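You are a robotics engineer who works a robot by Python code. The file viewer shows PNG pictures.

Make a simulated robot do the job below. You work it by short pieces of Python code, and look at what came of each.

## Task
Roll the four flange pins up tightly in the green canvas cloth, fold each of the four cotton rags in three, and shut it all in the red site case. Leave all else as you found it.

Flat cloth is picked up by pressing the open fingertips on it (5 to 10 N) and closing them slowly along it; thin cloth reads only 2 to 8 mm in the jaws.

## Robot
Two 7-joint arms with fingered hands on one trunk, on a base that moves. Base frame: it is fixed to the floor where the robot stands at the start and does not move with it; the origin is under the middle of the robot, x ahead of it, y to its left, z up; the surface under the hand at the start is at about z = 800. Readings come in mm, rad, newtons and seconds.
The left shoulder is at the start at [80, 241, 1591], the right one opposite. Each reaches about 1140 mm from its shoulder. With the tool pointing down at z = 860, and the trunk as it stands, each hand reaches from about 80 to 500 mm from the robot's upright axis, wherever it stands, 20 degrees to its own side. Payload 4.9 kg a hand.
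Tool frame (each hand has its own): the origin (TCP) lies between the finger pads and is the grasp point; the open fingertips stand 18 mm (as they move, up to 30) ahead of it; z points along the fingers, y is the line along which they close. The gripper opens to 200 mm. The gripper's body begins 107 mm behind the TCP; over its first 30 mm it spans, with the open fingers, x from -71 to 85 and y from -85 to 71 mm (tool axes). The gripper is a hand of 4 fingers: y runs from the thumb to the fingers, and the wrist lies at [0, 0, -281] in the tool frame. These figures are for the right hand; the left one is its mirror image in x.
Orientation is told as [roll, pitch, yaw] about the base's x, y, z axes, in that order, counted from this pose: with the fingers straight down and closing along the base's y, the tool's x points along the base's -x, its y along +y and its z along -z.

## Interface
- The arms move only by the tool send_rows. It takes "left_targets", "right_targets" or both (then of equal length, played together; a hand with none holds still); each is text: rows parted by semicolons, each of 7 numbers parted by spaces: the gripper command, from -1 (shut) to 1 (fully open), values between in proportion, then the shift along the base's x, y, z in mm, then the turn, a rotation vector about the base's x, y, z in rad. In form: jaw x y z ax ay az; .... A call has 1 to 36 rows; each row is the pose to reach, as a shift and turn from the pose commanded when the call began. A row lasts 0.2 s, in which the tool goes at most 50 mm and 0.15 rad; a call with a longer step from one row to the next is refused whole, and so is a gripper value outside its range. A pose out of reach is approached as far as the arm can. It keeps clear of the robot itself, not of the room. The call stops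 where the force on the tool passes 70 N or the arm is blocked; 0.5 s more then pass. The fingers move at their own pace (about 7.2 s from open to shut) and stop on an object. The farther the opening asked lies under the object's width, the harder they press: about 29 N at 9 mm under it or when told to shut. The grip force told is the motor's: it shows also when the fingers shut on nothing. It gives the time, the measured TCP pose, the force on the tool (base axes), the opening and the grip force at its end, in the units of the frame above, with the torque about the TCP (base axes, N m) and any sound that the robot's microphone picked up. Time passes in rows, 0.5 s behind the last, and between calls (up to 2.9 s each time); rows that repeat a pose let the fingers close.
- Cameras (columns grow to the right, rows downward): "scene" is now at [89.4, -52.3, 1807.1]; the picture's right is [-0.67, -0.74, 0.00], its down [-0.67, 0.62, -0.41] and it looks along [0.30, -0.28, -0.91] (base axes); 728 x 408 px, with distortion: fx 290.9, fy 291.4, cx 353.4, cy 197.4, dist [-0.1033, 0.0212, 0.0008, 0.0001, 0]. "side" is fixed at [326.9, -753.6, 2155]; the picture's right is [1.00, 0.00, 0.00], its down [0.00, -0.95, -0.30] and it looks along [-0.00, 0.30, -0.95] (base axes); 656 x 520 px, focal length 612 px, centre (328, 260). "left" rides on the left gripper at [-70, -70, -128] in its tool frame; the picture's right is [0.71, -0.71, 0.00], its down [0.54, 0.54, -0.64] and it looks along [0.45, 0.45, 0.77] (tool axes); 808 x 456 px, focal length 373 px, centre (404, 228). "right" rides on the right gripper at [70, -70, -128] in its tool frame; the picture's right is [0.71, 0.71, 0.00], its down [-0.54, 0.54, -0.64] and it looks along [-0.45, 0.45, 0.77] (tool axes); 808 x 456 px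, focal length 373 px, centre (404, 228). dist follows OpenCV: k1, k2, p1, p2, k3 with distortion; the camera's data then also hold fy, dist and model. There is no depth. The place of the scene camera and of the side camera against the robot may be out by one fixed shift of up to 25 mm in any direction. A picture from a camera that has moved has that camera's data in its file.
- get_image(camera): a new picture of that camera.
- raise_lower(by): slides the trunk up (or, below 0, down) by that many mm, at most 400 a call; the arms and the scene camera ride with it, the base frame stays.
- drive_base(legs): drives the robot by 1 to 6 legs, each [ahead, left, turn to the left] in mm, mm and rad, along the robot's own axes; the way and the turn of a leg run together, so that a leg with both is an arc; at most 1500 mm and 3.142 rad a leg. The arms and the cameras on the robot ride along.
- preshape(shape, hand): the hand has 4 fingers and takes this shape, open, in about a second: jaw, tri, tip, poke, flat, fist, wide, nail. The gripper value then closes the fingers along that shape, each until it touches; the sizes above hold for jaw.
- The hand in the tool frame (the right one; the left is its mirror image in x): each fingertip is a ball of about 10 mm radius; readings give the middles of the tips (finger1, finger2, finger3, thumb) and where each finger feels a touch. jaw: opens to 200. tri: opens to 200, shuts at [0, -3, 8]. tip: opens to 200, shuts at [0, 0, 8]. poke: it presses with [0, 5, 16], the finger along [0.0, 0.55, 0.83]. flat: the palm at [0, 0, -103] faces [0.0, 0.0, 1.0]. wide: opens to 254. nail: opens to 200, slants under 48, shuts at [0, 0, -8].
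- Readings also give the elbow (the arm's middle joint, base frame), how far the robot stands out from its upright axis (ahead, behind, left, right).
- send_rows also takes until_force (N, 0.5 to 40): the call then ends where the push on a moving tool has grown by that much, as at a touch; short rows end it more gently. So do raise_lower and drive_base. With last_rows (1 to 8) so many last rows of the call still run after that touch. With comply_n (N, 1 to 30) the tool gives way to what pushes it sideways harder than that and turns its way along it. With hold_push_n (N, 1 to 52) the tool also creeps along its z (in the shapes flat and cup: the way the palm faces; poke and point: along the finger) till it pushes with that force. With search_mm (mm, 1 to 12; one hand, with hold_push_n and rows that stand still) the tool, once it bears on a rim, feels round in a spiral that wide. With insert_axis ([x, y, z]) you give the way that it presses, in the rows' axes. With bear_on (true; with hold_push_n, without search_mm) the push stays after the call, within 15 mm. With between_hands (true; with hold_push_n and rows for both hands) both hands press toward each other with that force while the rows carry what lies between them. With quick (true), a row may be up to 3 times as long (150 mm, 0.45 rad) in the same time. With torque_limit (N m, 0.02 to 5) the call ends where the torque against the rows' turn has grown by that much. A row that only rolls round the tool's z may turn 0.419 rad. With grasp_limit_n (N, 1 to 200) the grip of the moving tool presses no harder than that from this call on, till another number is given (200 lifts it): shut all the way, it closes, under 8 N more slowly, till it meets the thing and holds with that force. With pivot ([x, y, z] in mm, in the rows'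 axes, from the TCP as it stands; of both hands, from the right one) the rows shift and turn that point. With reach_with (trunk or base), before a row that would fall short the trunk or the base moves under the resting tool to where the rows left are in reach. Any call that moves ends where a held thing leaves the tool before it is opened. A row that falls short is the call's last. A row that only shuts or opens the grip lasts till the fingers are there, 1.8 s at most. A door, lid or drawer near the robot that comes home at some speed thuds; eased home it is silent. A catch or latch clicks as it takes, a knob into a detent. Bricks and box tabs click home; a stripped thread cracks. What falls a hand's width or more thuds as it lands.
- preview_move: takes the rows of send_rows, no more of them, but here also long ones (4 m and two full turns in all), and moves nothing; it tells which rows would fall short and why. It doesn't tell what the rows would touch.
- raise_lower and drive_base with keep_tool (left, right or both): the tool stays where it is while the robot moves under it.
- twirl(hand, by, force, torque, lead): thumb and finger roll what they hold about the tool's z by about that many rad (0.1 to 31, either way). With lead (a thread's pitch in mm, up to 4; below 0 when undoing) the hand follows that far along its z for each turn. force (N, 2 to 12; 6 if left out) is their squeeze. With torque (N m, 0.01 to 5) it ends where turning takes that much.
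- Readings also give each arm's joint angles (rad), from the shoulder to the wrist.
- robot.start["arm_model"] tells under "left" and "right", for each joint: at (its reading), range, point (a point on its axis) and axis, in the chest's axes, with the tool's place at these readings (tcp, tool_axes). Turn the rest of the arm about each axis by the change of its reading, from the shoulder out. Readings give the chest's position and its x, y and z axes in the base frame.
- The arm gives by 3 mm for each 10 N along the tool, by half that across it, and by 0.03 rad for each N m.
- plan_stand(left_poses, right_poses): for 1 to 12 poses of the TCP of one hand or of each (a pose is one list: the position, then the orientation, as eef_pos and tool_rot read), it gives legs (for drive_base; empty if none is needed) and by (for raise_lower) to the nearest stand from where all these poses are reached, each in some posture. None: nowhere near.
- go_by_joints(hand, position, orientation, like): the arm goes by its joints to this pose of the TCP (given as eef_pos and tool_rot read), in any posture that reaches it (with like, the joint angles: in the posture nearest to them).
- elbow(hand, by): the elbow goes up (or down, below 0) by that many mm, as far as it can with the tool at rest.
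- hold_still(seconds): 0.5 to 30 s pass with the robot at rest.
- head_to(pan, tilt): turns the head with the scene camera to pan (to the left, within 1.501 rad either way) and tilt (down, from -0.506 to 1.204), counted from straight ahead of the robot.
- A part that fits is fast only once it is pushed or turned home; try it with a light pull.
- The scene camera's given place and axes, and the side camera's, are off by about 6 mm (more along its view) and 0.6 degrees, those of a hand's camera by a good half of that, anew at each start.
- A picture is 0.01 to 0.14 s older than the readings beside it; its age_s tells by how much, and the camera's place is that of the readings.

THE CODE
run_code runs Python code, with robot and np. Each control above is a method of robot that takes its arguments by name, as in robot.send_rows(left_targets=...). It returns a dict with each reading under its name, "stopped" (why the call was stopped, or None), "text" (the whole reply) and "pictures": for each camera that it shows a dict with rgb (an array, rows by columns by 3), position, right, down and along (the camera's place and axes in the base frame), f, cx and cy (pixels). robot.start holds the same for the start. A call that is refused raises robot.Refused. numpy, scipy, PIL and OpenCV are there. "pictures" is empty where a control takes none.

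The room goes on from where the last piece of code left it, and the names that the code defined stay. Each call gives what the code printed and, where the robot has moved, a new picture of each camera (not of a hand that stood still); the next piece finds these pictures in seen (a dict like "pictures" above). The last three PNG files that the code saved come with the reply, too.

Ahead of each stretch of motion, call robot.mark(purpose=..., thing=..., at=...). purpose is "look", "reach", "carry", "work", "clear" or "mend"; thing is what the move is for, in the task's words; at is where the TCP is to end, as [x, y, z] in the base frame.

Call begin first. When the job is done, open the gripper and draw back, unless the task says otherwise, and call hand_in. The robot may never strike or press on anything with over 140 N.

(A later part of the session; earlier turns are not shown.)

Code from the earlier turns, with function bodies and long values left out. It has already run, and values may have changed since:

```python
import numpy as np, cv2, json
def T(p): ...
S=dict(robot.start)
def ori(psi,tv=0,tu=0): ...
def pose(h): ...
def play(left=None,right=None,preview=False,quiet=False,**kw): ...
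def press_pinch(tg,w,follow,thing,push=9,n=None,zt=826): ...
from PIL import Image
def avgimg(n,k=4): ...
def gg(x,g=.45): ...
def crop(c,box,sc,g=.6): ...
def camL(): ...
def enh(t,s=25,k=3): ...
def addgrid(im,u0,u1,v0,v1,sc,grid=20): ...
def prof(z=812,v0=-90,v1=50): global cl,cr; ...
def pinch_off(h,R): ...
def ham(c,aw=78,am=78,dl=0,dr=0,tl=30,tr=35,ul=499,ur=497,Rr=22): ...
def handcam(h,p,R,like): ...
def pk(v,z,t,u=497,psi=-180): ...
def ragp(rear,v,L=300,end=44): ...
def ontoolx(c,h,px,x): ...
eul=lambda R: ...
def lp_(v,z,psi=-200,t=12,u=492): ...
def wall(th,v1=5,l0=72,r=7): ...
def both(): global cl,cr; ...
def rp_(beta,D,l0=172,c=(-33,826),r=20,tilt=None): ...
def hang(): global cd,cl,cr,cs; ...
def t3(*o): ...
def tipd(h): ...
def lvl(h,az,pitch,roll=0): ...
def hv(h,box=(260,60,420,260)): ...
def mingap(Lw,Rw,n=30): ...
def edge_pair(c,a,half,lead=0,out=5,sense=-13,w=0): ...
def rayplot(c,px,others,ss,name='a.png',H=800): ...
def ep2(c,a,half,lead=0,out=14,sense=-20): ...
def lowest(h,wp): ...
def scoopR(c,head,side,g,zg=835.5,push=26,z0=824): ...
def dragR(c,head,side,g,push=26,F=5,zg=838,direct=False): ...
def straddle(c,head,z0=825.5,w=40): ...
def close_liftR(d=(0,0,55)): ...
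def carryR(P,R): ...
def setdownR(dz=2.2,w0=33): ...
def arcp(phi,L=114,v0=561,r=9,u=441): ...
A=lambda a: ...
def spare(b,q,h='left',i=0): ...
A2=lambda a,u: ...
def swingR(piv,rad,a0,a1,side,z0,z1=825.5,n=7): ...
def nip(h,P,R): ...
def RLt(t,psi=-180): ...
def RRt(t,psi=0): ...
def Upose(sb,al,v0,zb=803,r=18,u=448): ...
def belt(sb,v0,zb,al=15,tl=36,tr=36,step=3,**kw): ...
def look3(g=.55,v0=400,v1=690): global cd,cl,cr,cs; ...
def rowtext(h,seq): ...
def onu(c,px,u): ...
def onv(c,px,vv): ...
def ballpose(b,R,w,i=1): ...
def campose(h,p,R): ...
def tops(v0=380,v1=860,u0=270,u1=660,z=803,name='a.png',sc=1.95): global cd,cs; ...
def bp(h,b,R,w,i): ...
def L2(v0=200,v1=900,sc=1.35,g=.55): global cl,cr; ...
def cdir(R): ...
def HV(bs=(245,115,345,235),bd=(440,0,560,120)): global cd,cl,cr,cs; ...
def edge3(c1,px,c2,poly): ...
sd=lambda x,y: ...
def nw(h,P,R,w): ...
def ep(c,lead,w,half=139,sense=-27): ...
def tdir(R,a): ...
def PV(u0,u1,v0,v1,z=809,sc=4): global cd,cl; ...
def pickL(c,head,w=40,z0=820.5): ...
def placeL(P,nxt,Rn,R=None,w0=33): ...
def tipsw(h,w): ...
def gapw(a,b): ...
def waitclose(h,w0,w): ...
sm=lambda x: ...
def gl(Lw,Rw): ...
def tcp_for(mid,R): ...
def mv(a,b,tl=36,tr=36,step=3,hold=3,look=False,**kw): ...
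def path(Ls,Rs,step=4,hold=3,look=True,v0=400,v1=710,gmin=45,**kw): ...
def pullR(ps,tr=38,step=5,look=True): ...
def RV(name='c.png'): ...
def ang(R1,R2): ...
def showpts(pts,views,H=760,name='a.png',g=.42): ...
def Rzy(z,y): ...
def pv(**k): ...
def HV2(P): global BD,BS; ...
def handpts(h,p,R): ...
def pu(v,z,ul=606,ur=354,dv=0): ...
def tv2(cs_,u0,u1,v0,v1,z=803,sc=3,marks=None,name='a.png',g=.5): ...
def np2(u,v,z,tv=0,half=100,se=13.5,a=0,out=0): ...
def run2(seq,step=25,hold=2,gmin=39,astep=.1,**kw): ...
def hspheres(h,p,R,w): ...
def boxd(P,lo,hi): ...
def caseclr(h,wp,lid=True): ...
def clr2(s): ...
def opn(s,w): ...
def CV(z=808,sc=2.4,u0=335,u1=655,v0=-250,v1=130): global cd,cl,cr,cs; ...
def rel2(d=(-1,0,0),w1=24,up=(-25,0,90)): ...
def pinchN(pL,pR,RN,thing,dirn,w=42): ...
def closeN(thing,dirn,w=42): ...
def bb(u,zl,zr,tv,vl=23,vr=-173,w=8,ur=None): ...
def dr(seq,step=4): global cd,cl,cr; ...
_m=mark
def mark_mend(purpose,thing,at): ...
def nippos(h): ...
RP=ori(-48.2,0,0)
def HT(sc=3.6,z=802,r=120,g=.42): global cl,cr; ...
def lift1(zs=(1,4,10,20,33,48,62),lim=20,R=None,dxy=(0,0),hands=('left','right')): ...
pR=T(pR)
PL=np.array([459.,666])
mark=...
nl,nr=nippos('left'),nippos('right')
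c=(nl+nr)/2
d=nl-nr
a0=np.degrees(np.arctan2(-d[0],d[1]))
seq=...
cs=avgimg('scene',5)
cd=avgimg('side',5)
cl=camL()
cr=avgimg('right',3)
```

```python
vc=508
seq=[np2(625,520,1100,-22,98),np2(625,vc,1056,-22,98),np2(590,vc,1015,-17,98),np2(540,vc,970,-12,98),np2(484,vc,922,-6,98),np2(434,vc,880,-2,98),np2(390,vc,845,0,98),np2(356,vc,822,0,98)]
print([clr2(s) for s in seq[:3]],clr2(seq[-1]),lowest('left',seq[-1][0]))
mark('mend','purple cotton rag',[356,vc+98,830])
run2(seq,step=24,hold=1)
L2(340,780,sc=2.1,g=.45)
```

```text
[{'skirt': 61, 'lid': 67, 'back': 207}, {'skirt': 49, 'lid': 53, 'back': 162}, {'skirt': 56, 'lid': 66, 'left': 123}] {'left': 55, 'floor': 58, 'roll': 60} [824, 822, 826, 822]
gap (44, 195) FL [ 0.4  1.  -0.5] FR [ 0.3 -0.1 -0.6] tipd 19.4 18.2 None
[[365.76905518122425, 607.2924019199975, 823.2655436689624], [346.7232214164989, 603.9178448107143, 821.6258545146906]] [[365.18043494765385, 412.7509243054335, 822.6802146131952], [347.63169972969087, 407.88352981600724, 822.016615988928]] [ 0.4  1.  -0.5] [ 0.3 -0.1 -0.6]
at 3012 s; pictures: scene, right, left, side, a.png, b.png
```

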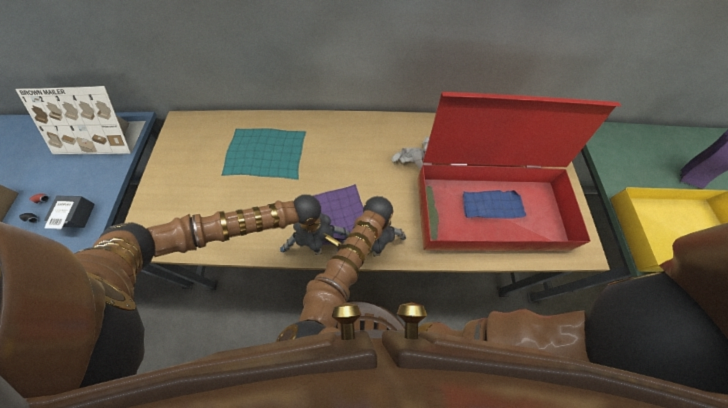

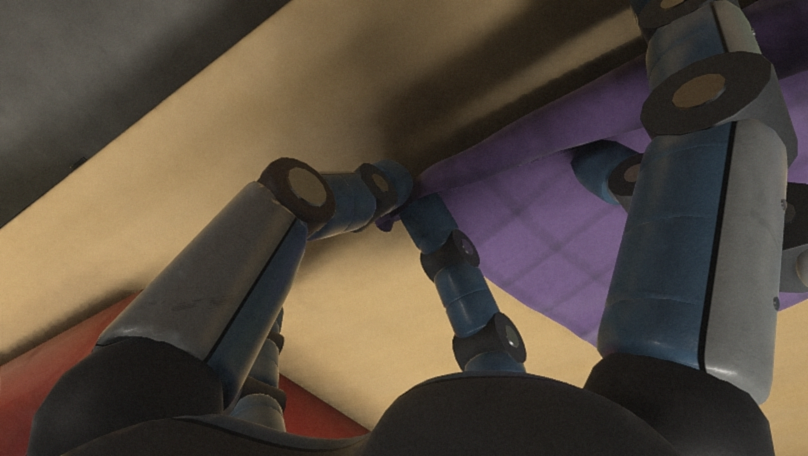

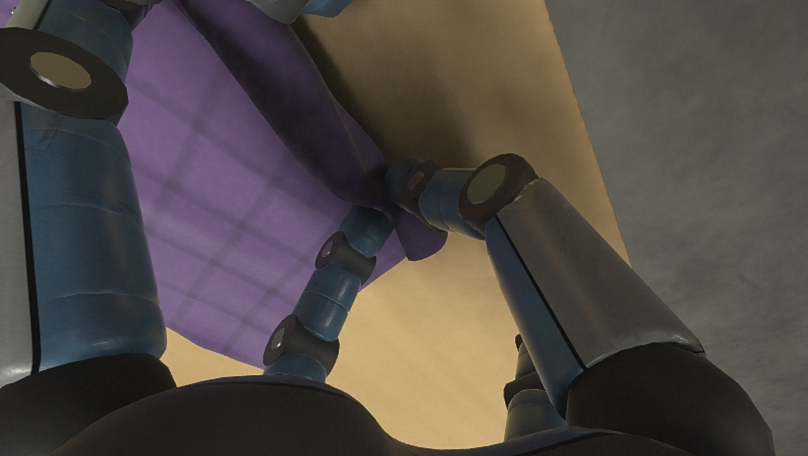

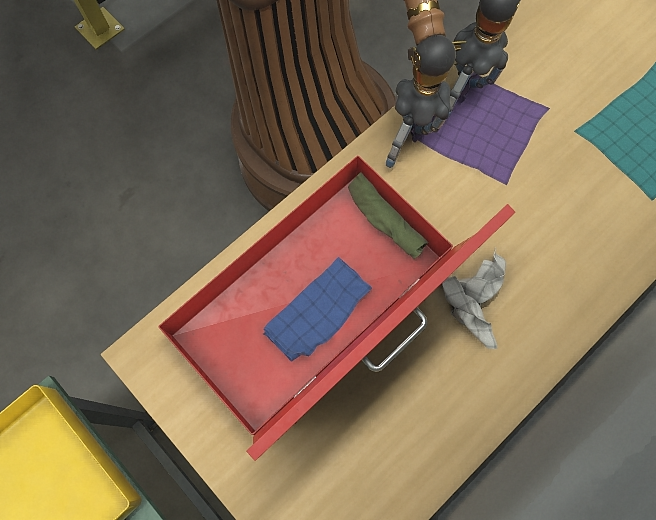

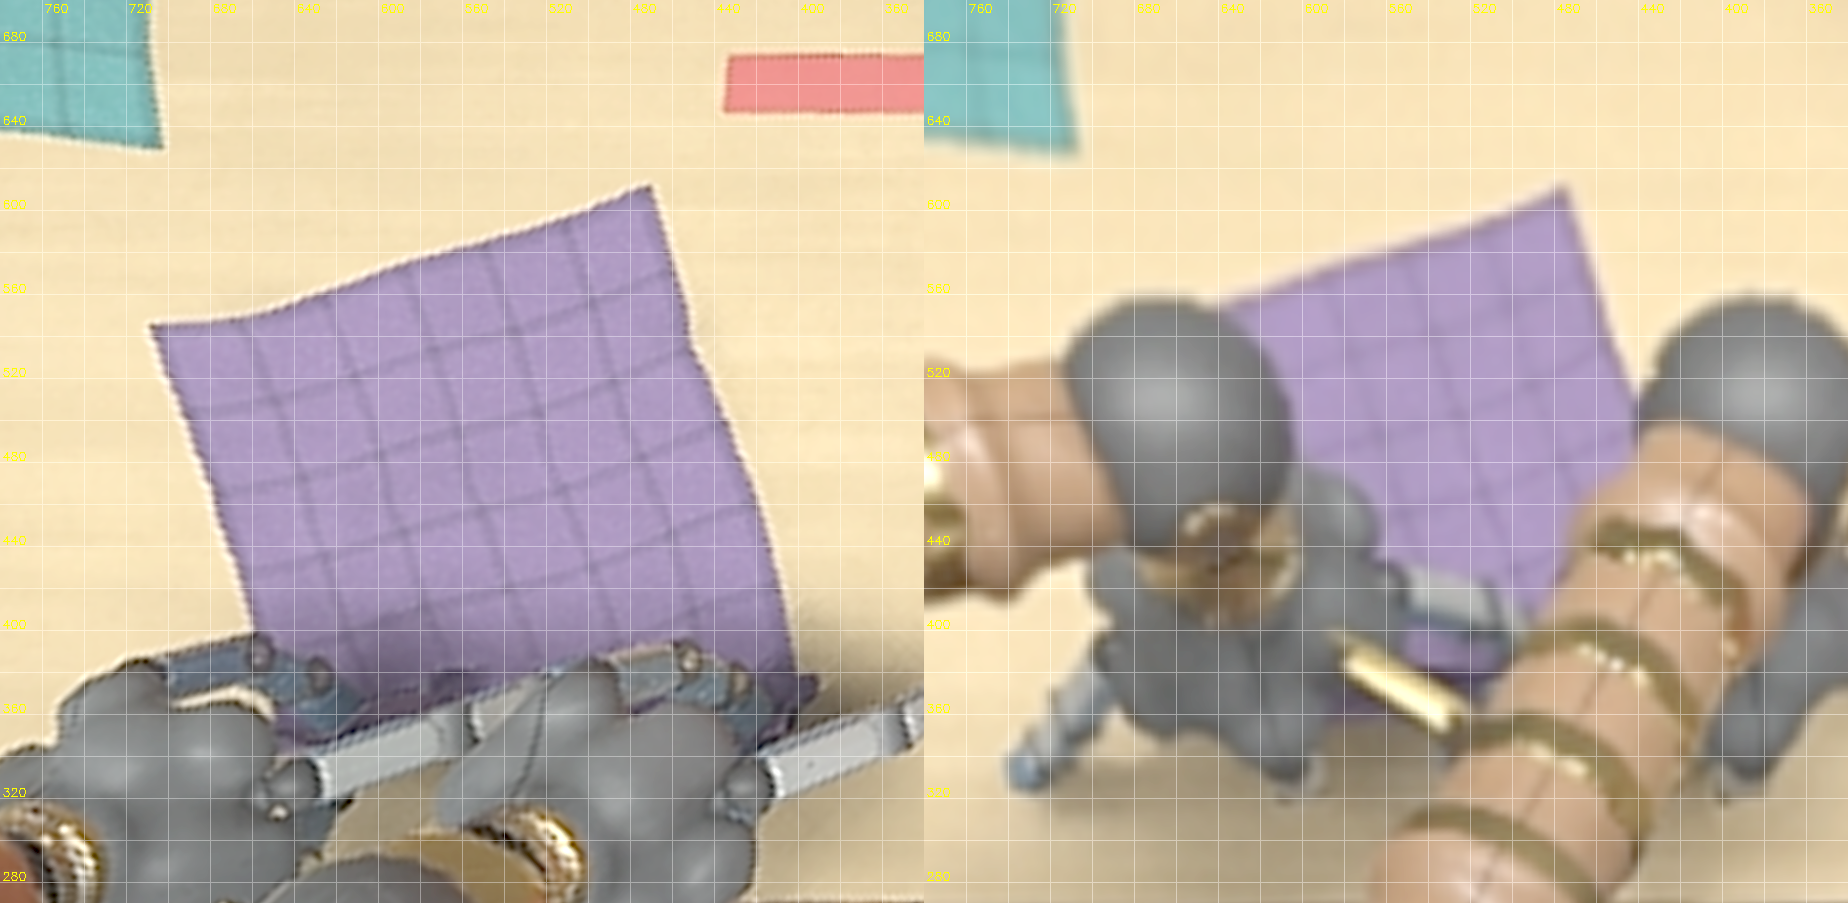

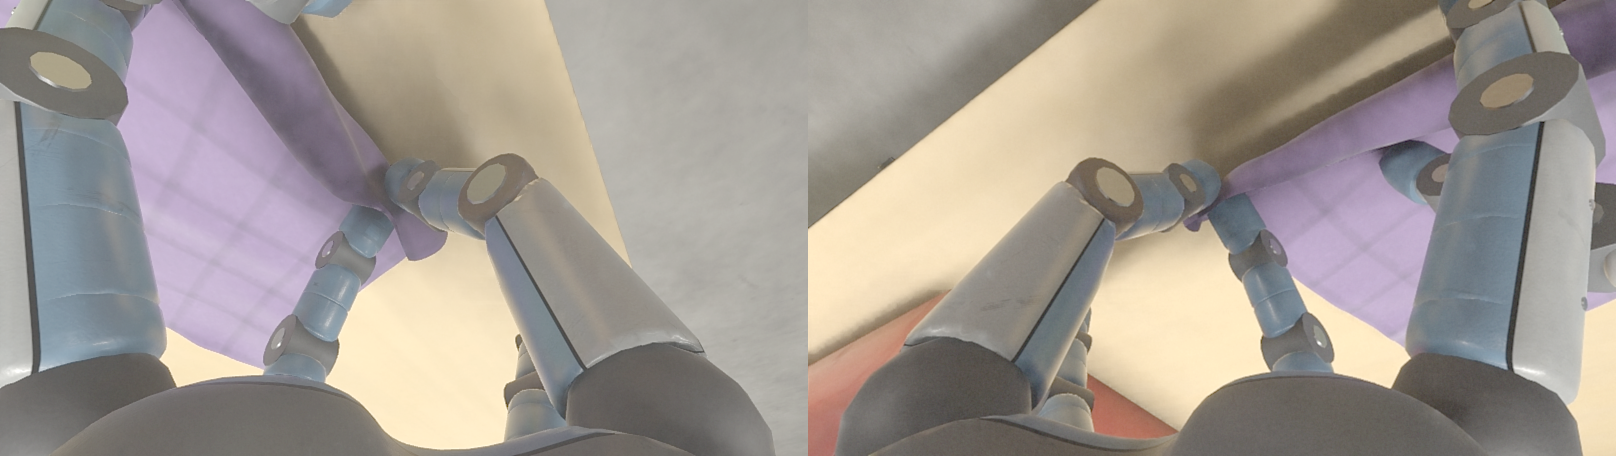

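```python
PL=np.array([453.,653]);PR=np.array([505.,460.5]);RP=ori(-61.3,0,0)
mark('reach','purple cotton rag',[*PL,820])
a={}
for h in ('left','right'):
    p,R=pose(h);p=T(p)
    a[h]=[(p+[-du,0,z],R,w) for du,z,w in ((0,0,6),(1,0,12),(2,1,18),(3,4,24),(3,12,27),(2,26,30),(0,44,33))]
play(**a,quiet=True)
hov=((np.r_[PL,850],RP,42),(np.r_[PR,850],RP,42))
mid=((np.array([402.,630,884]),ori(-69,0,0),38),(np.array([428.,433,884]),ori(-69,0,0),38))
run2([mid,hov],step=30,hold=0)
HT(r=125,sc=3.5)
```

```text
gap (45, 196) FL [ 0.3  1.1 -1.7] FR [-1.4  1.  -0.7] tipd 61.4 63.2 None
at 3016 s; pictures: scene, right, left, side, a.png
```

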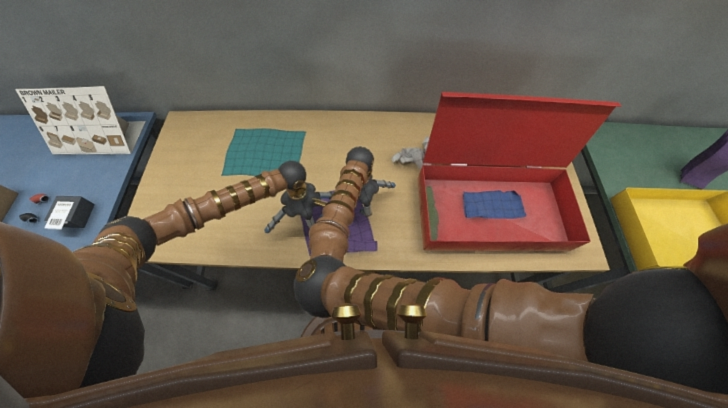

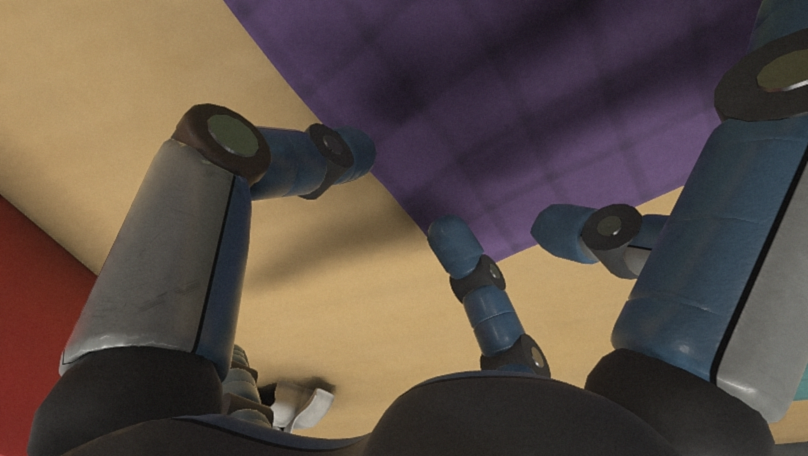

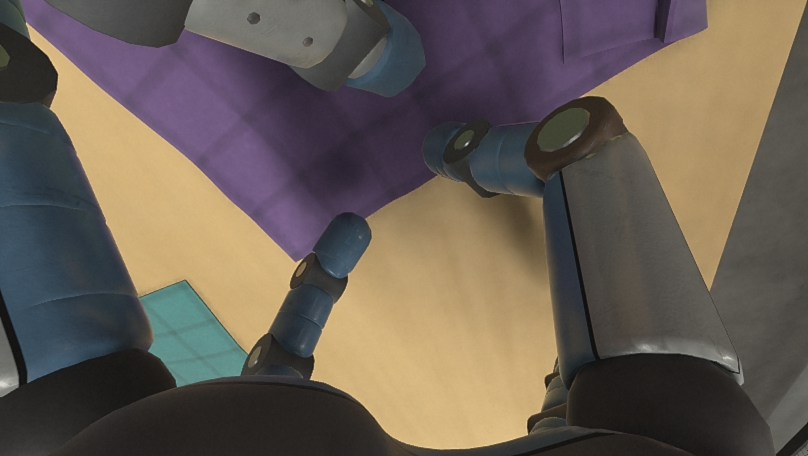

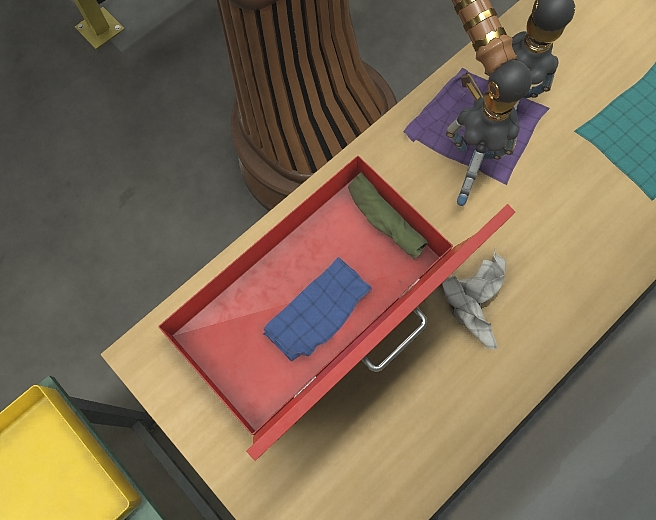

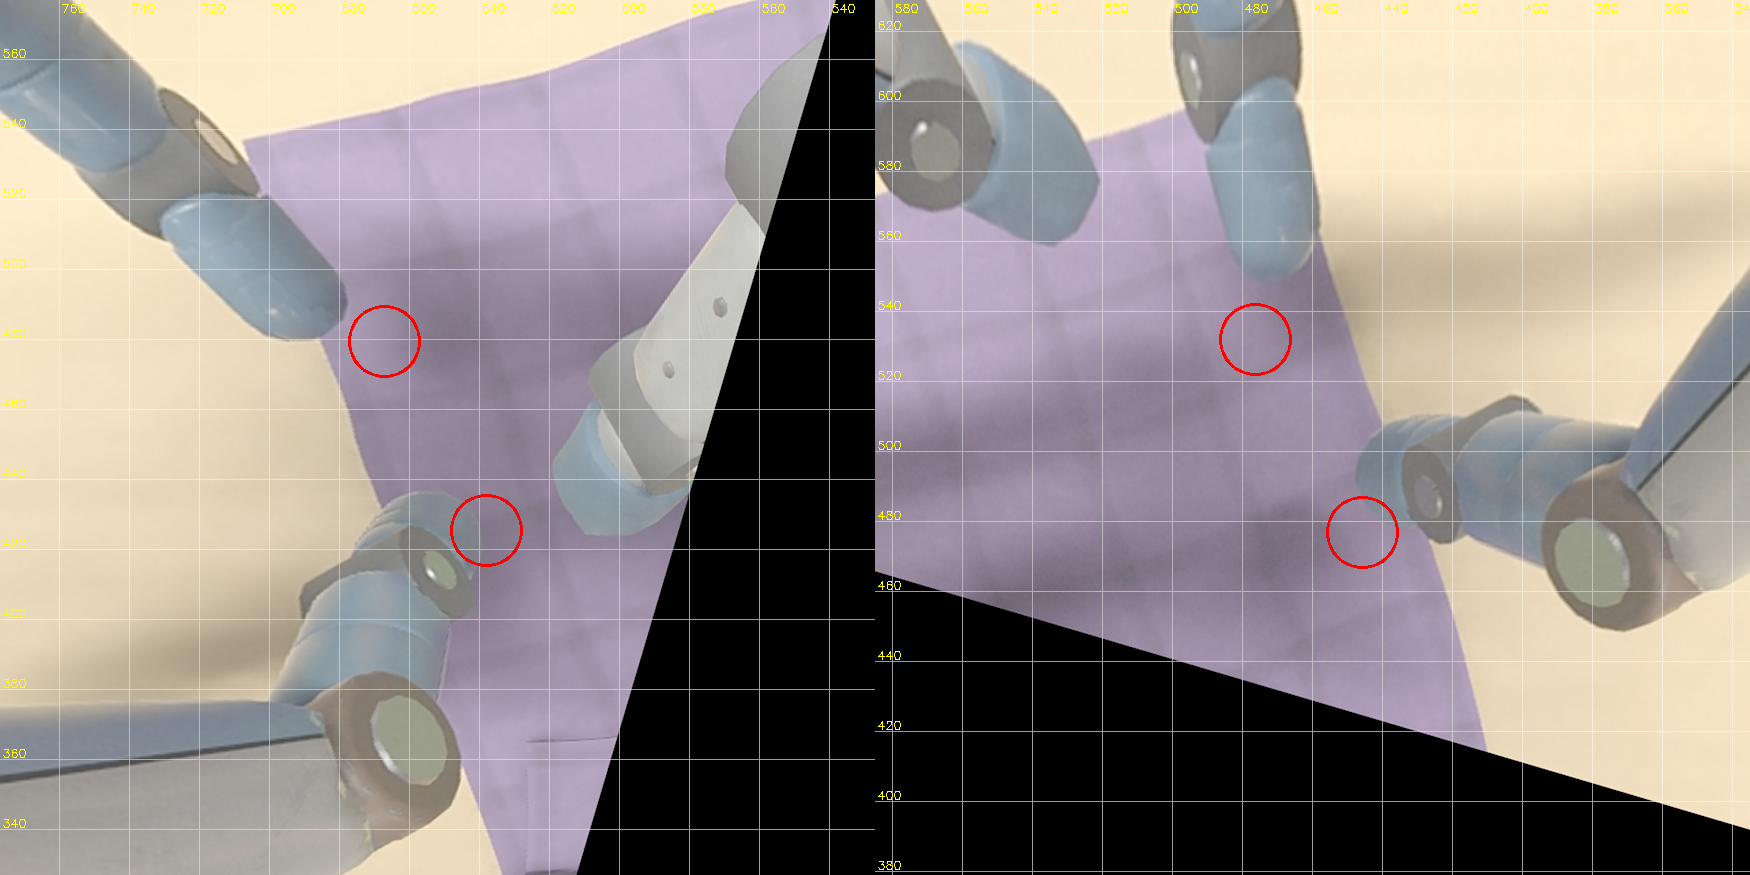

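```python
PL=np.array([443.,648]);PR=np.array([499.3,458]);RP=ori(-60.3,0,0)
g_=mingap([(np.r_[PL,819.],RP,42)],[(np.r_[PR,819.],RP,42)]);print(min(g_));assert min(g_)[0]>=39
r=press_pinch({'left':(PL,RP,(1,0)),'right':(PR,RP,(1,0))},42,0,'purple cotton rag',push=11,zt=826)
print(tipd('left'),tipd('right'))
if all(17.5<tipd(h)<27 for h in ('left','right')):
    mark('carry','purple cotton rag',[*PL,881]);lift1(R=RP)
L2(340,780,sc=2.1,g=.45)
```

```text
(45, 197)
{'left': (np.float64(816.5), np.float64(4.6)), 'right': (np.float64(815.7), np.float64(2.9))}
  > left_mean force: [-1.94, 1.31, 10.48]
  > left_touch: [-, -, [117.8, 0.6, 14.3], -]
  > right_mean force: [-1.47, 0.69, 10.72]
  > right_touch: [-, -, [-115.9, -0.1, 15.3], -]
  > left joints allow a turn about the tool's z of: [4.887, -2.269]
  > right joints allow a turn about the tool's z of: [4.014, -2.618]
left T [442.7 646.3 814.7] psi,tv,tu [-60.5   0.2  -0.3] F [-2.6 -0.2 10.1] w 31.5 g 7.5 q [1.0, 0.76, -2.06, 1.57, 0.7, -1.23, 1.43]
right T [499.1 458.8 815.2] psi,tv,tu [-60.4   0.4  -0.1] F [-1.5  0.3  9.9] w 25.4 g 6.7 q [-1.31, 0.78, 1.83, 1.29, -0.83, -1.2, -0.72]
t 3022.9 stand [ -70.3  455.     1.6 1600.4]
left [[-117.1, -0.1, 5.9], [-0.1, 16.2, 2.8], [117.4, 0.4, 6.0], [0.2, -17.4, 2.3]]
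right [[116.4, -0.2, 5.6], [-0.4, 13.1, 2.0], [-115.4, 0.3, 6.5], [0.4, -13.6, 3.2]]
33.6 26.7
[[456.861784587351, 654.1798093063434, 811.819348301308], [427.46740145011006, 637.9063575872883, 812.4864383467054]] [[510.6255239222071, 464.953021208773, 813.107553932514], [487.00703289918306, 452.4584699951709, 812.0960838311245]] [-2.6 -0.2 10.1] [-1.5  0.3  9.9]
at 3023 s; pictures: scene, right, left, side, a.png, b.png
```

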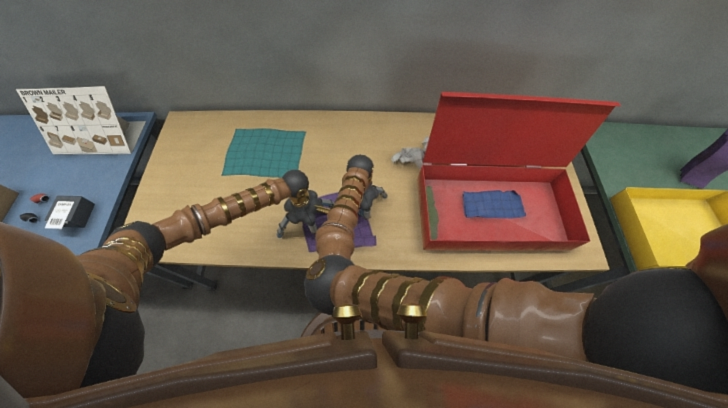

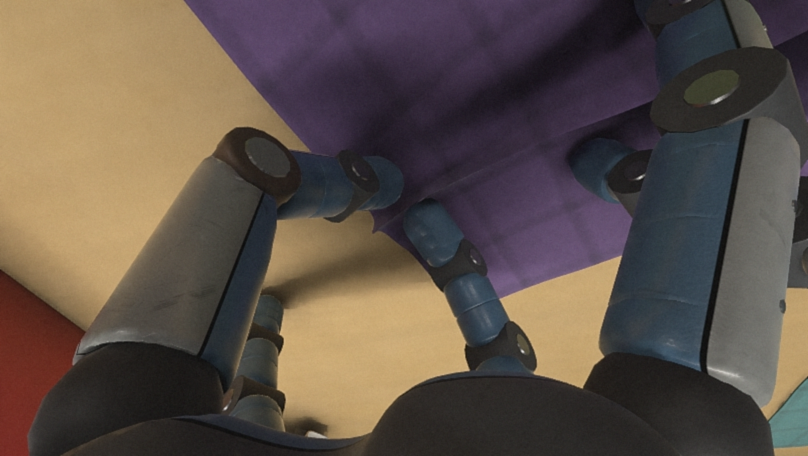

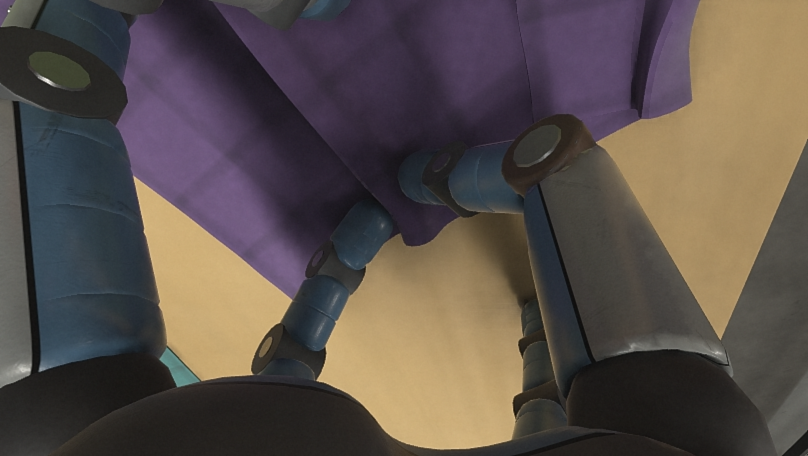

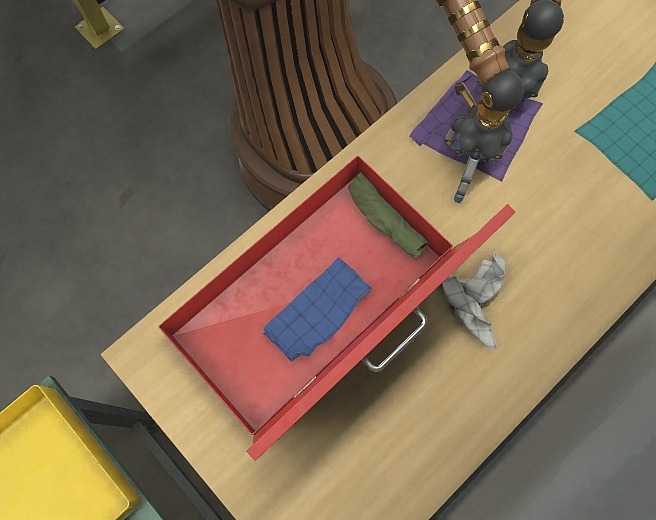

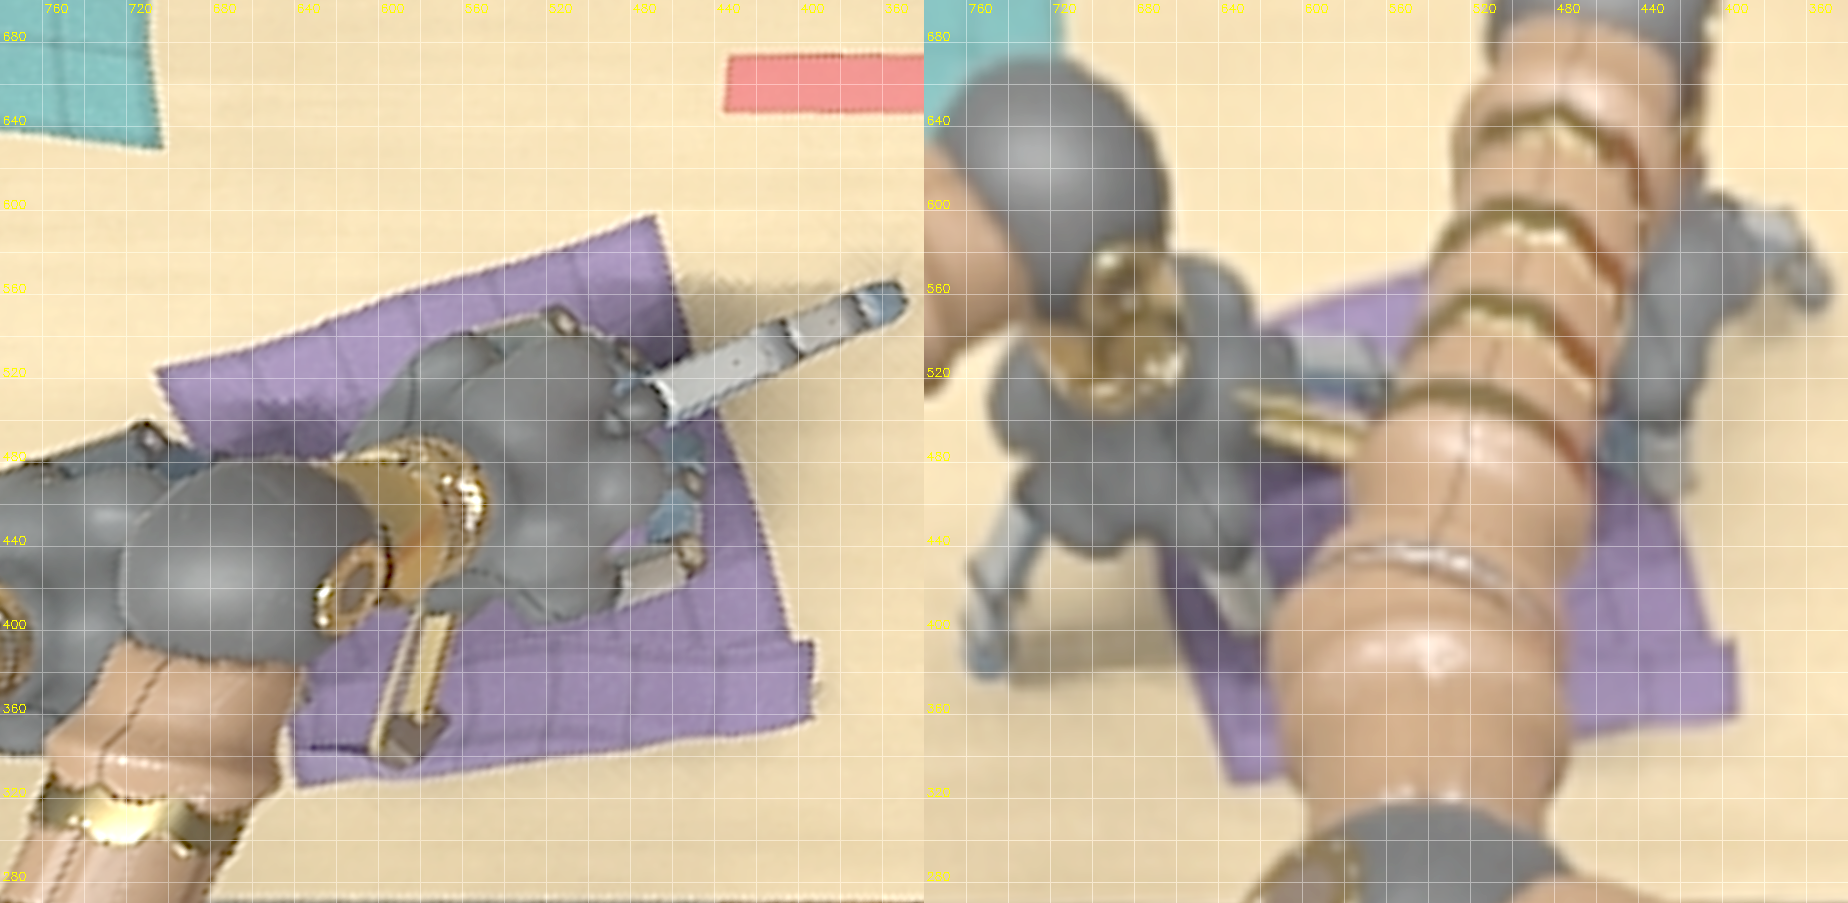

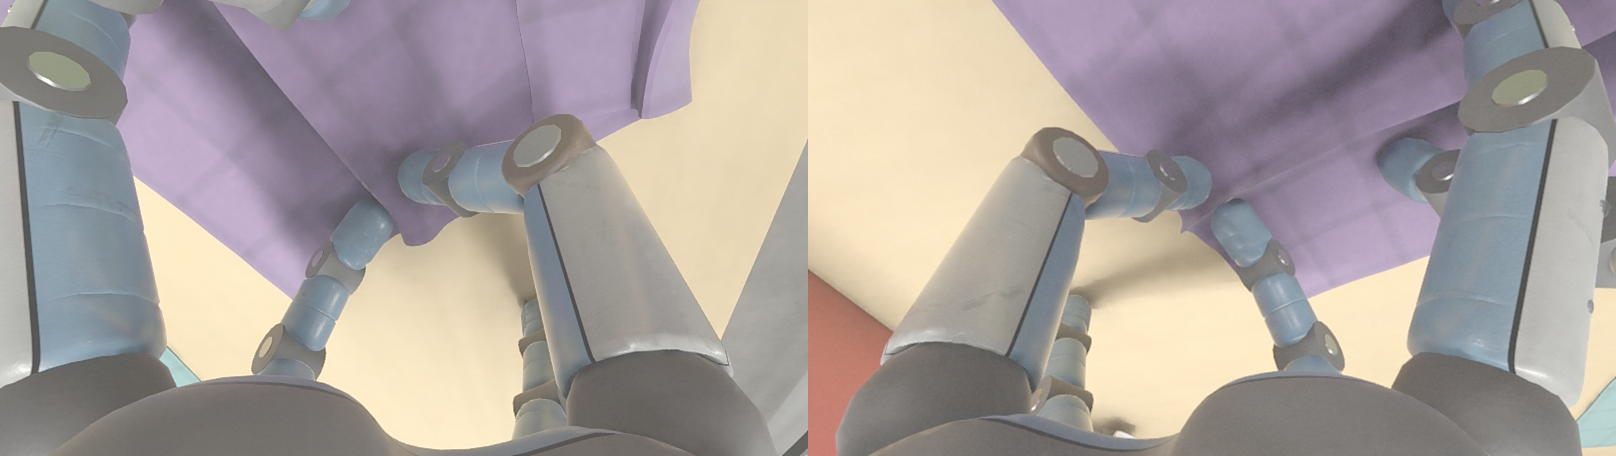

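```python
a={}
for h in ('left','right'):
    p,R=pose(h);p=T(p);a[h]=[(p+[0,0,z],RP,0) for z in (0,0.5,1.5,2.5,3)]
mark('work','purple cotton rag',[*PL,818])
play(**a,grasp_limit_n=16,quiet=True)
print(tipd('left'),tipd('right'),S['left_fingertips'],S['right_fingertips'],T(S['left_force']),T(S['right_force']))
if all(17.5<tipd(h)<25 for h in ('left','right')):
    mark('carry','purple cotton rag',[*PL,881]);lift1(R=RP)
L2(340,780,sc=2.1,g=.45)
```

```text
20.3 19.3 [[-116.3, 0.4, 4.2], [0.8, 8.3, 0.7], [117.5, -0.2, 5.7], [0.3, -11.8, 3.8]] [[116.4, -0.2, 5.6], [0.4, 8.2, 1.7], [-115.4, 0.3, 6.5], [0.1, -11.1, 2.6]] [ 1.3 -0.2  4.5] [-1.   0.7  2.8]
tipd [19.1, 17.3]
[[450.5393494705804, 651.0830043632633, 873.6937810845029], [433.8783611463274, 642.1498366986681, 870.9974903851651]] [[505.23626686740664, 462.47235548634245, 874.2130087609216], [490.5634014948905, 453.48312091396684, 872.6798148518469]] [-0.3  1.8 -2.5] [-0.4  0.5 -1.1]
at 3026 s; pictures: scene, right, left, side, a.png, b.png
```

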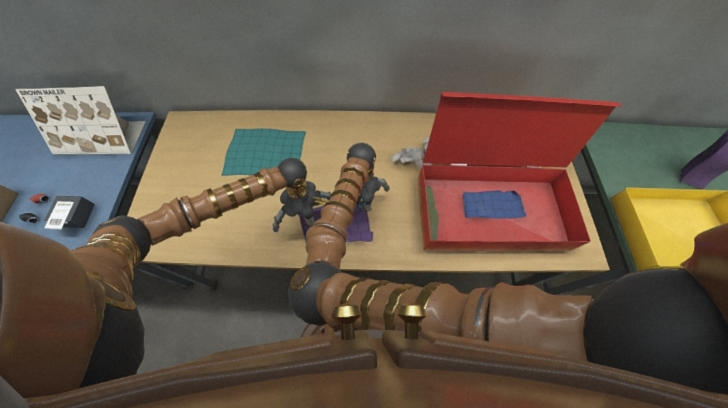

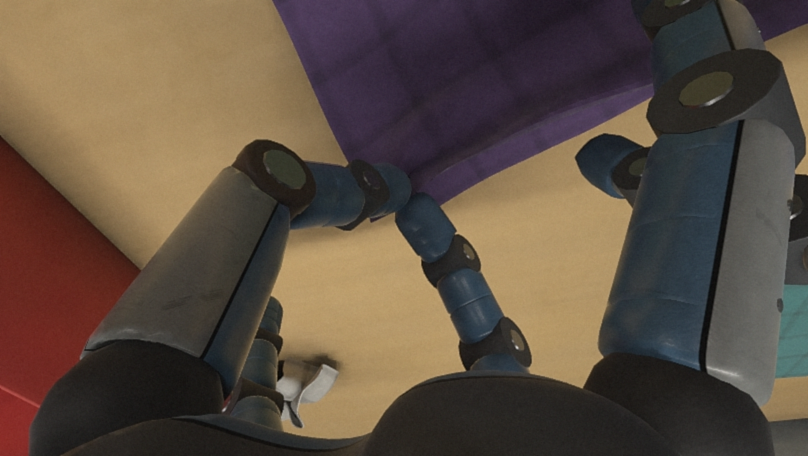

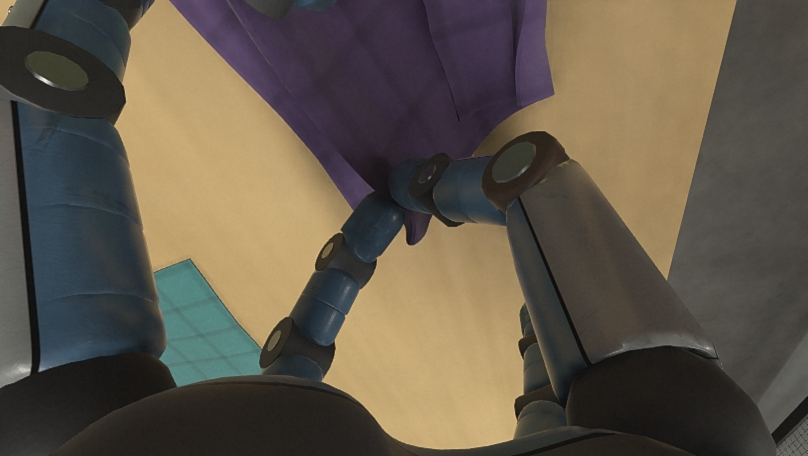

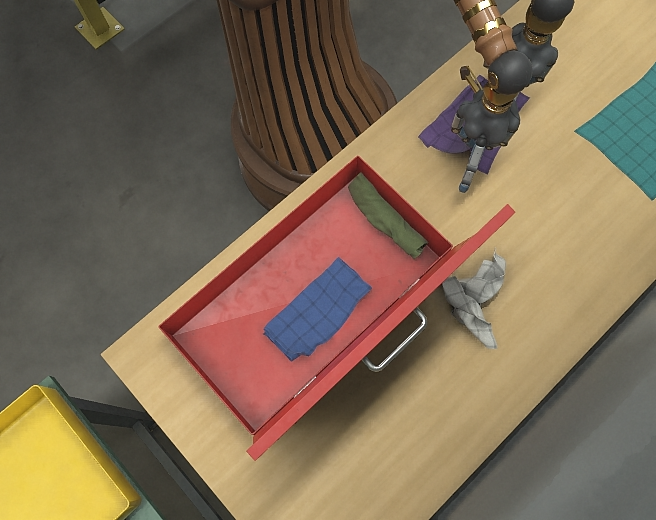

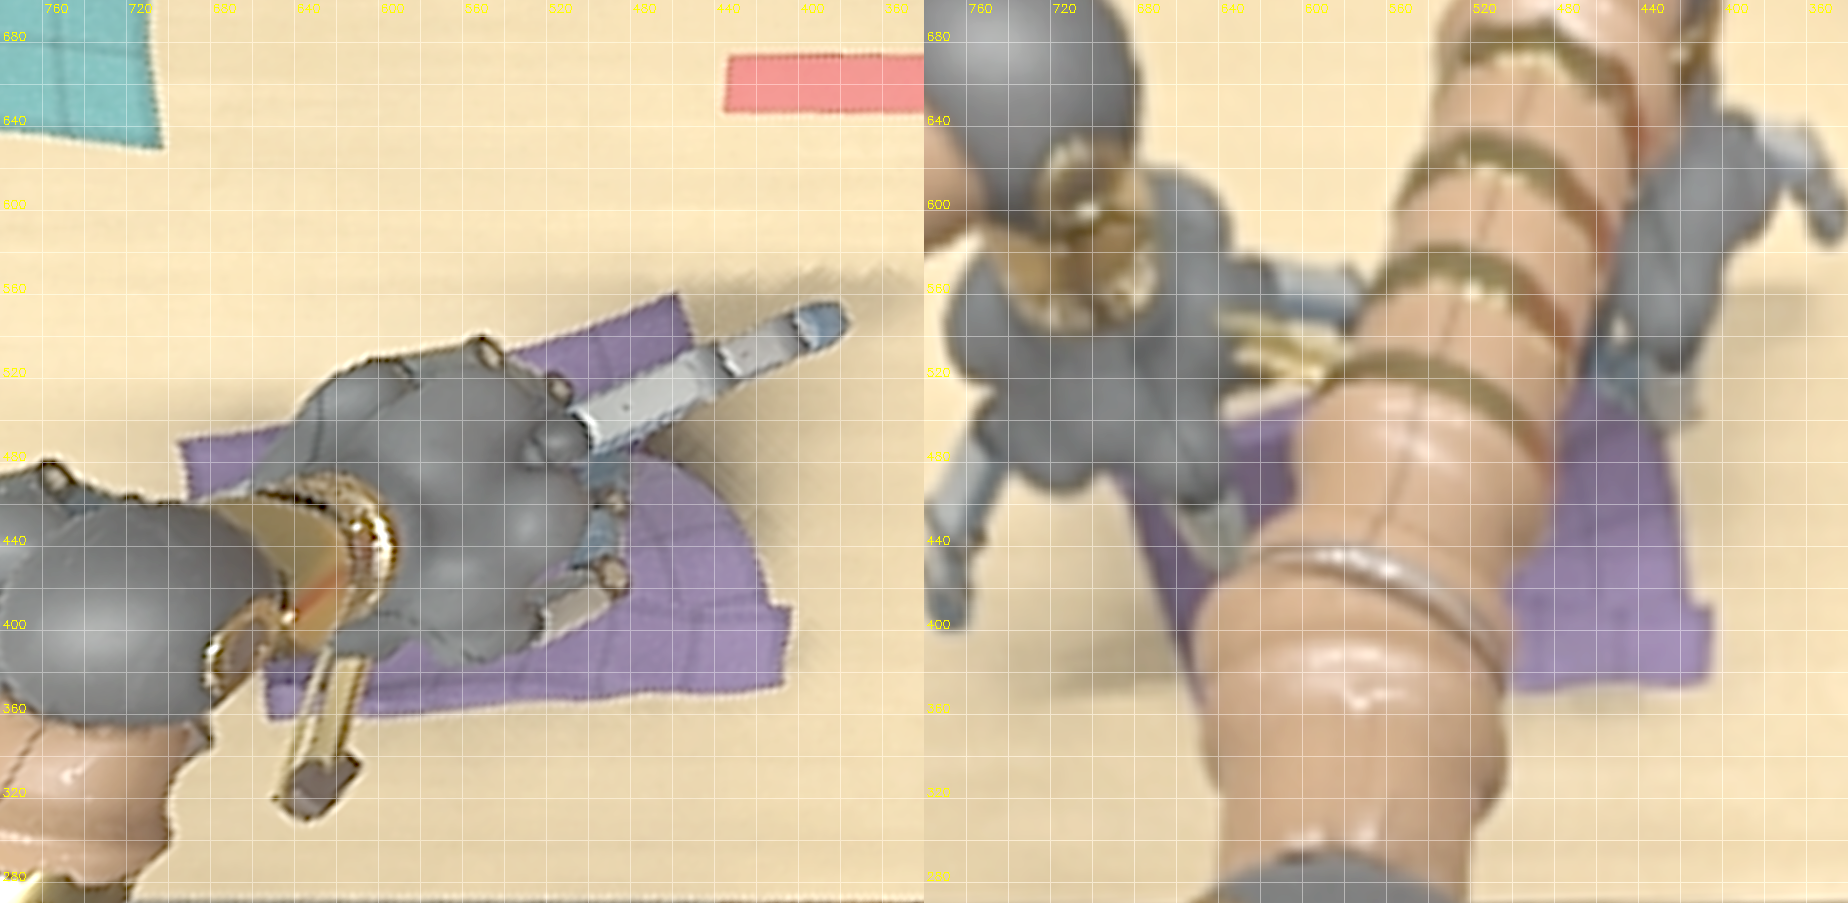

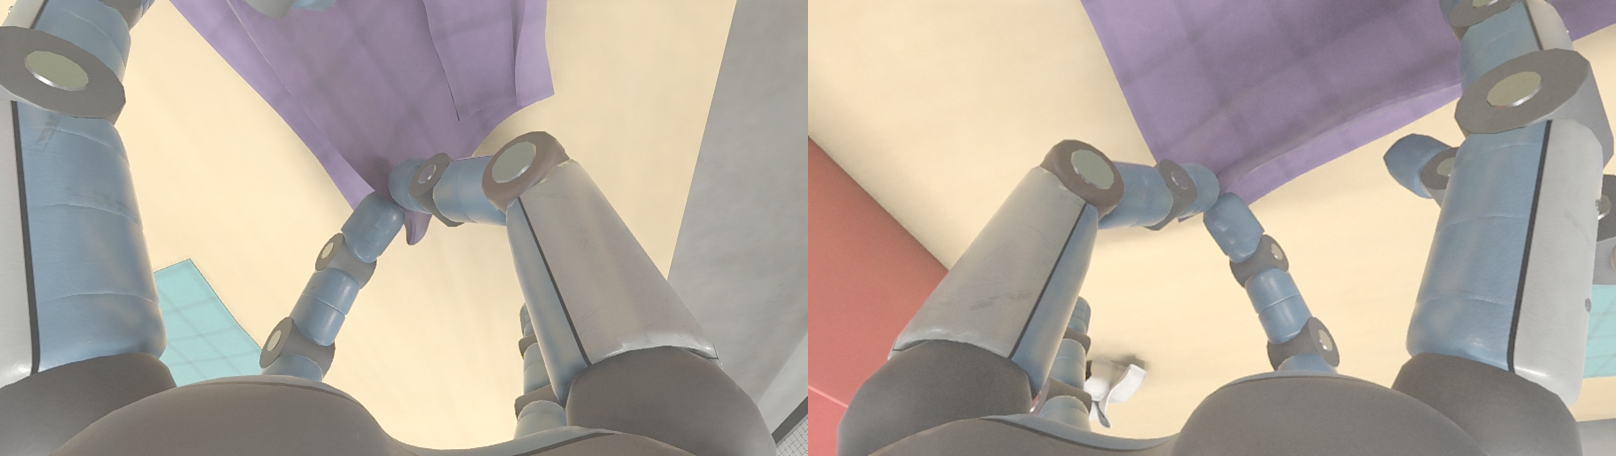

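```python
nl,nr=nippos('left'),nippos('right');c=(nl+nr)/2;d=nl-nr;a0=np.degrees(np.arctan2(-d[0],d[1]));hf=np.linalg.norm(d)/2;print(c,a0,hf)
seq=[np2(c[0]-6,c[1]-6,950,-3,hf,a=a0-3),np2(478,525,1050,-9,hf+.5,a=6),np2(500,500,1160,-15,hf+1,a=0)]
mark('carry','purple cotton rag',[500,600,1160])
run2(seq,step=32,hold=0)
def HANG(bs=(260,90,400,230),bd=(440,0,640,200)):
    global cs,cd,cl,cr
    cs=avgimg('scene',5);cd=avgimg('side',5);cl=camL();cr=avgimg('right',3)
    Image.fromarray(np.hstack([gg(cl['rgb'],.45),gg(cr['rgb'],.45)])).save('b.png')
    Image.fromarray(np.hstack([crop(cs,bs,5.5,.5),crop(cd,bd,3.85,.5)])).save('a.png')
HANG()
```

```text
[470.1 552.3 872.9] 16.447952589916103 98.34537267617536
gap (45, 196) FL [-0.7  0.4 -1. ] FR [ 0.2  1.6 -0.4] tipd 19.2 17.3 None
at 3031 s; pictures: scene, right, left, side, b.png, a.png
```

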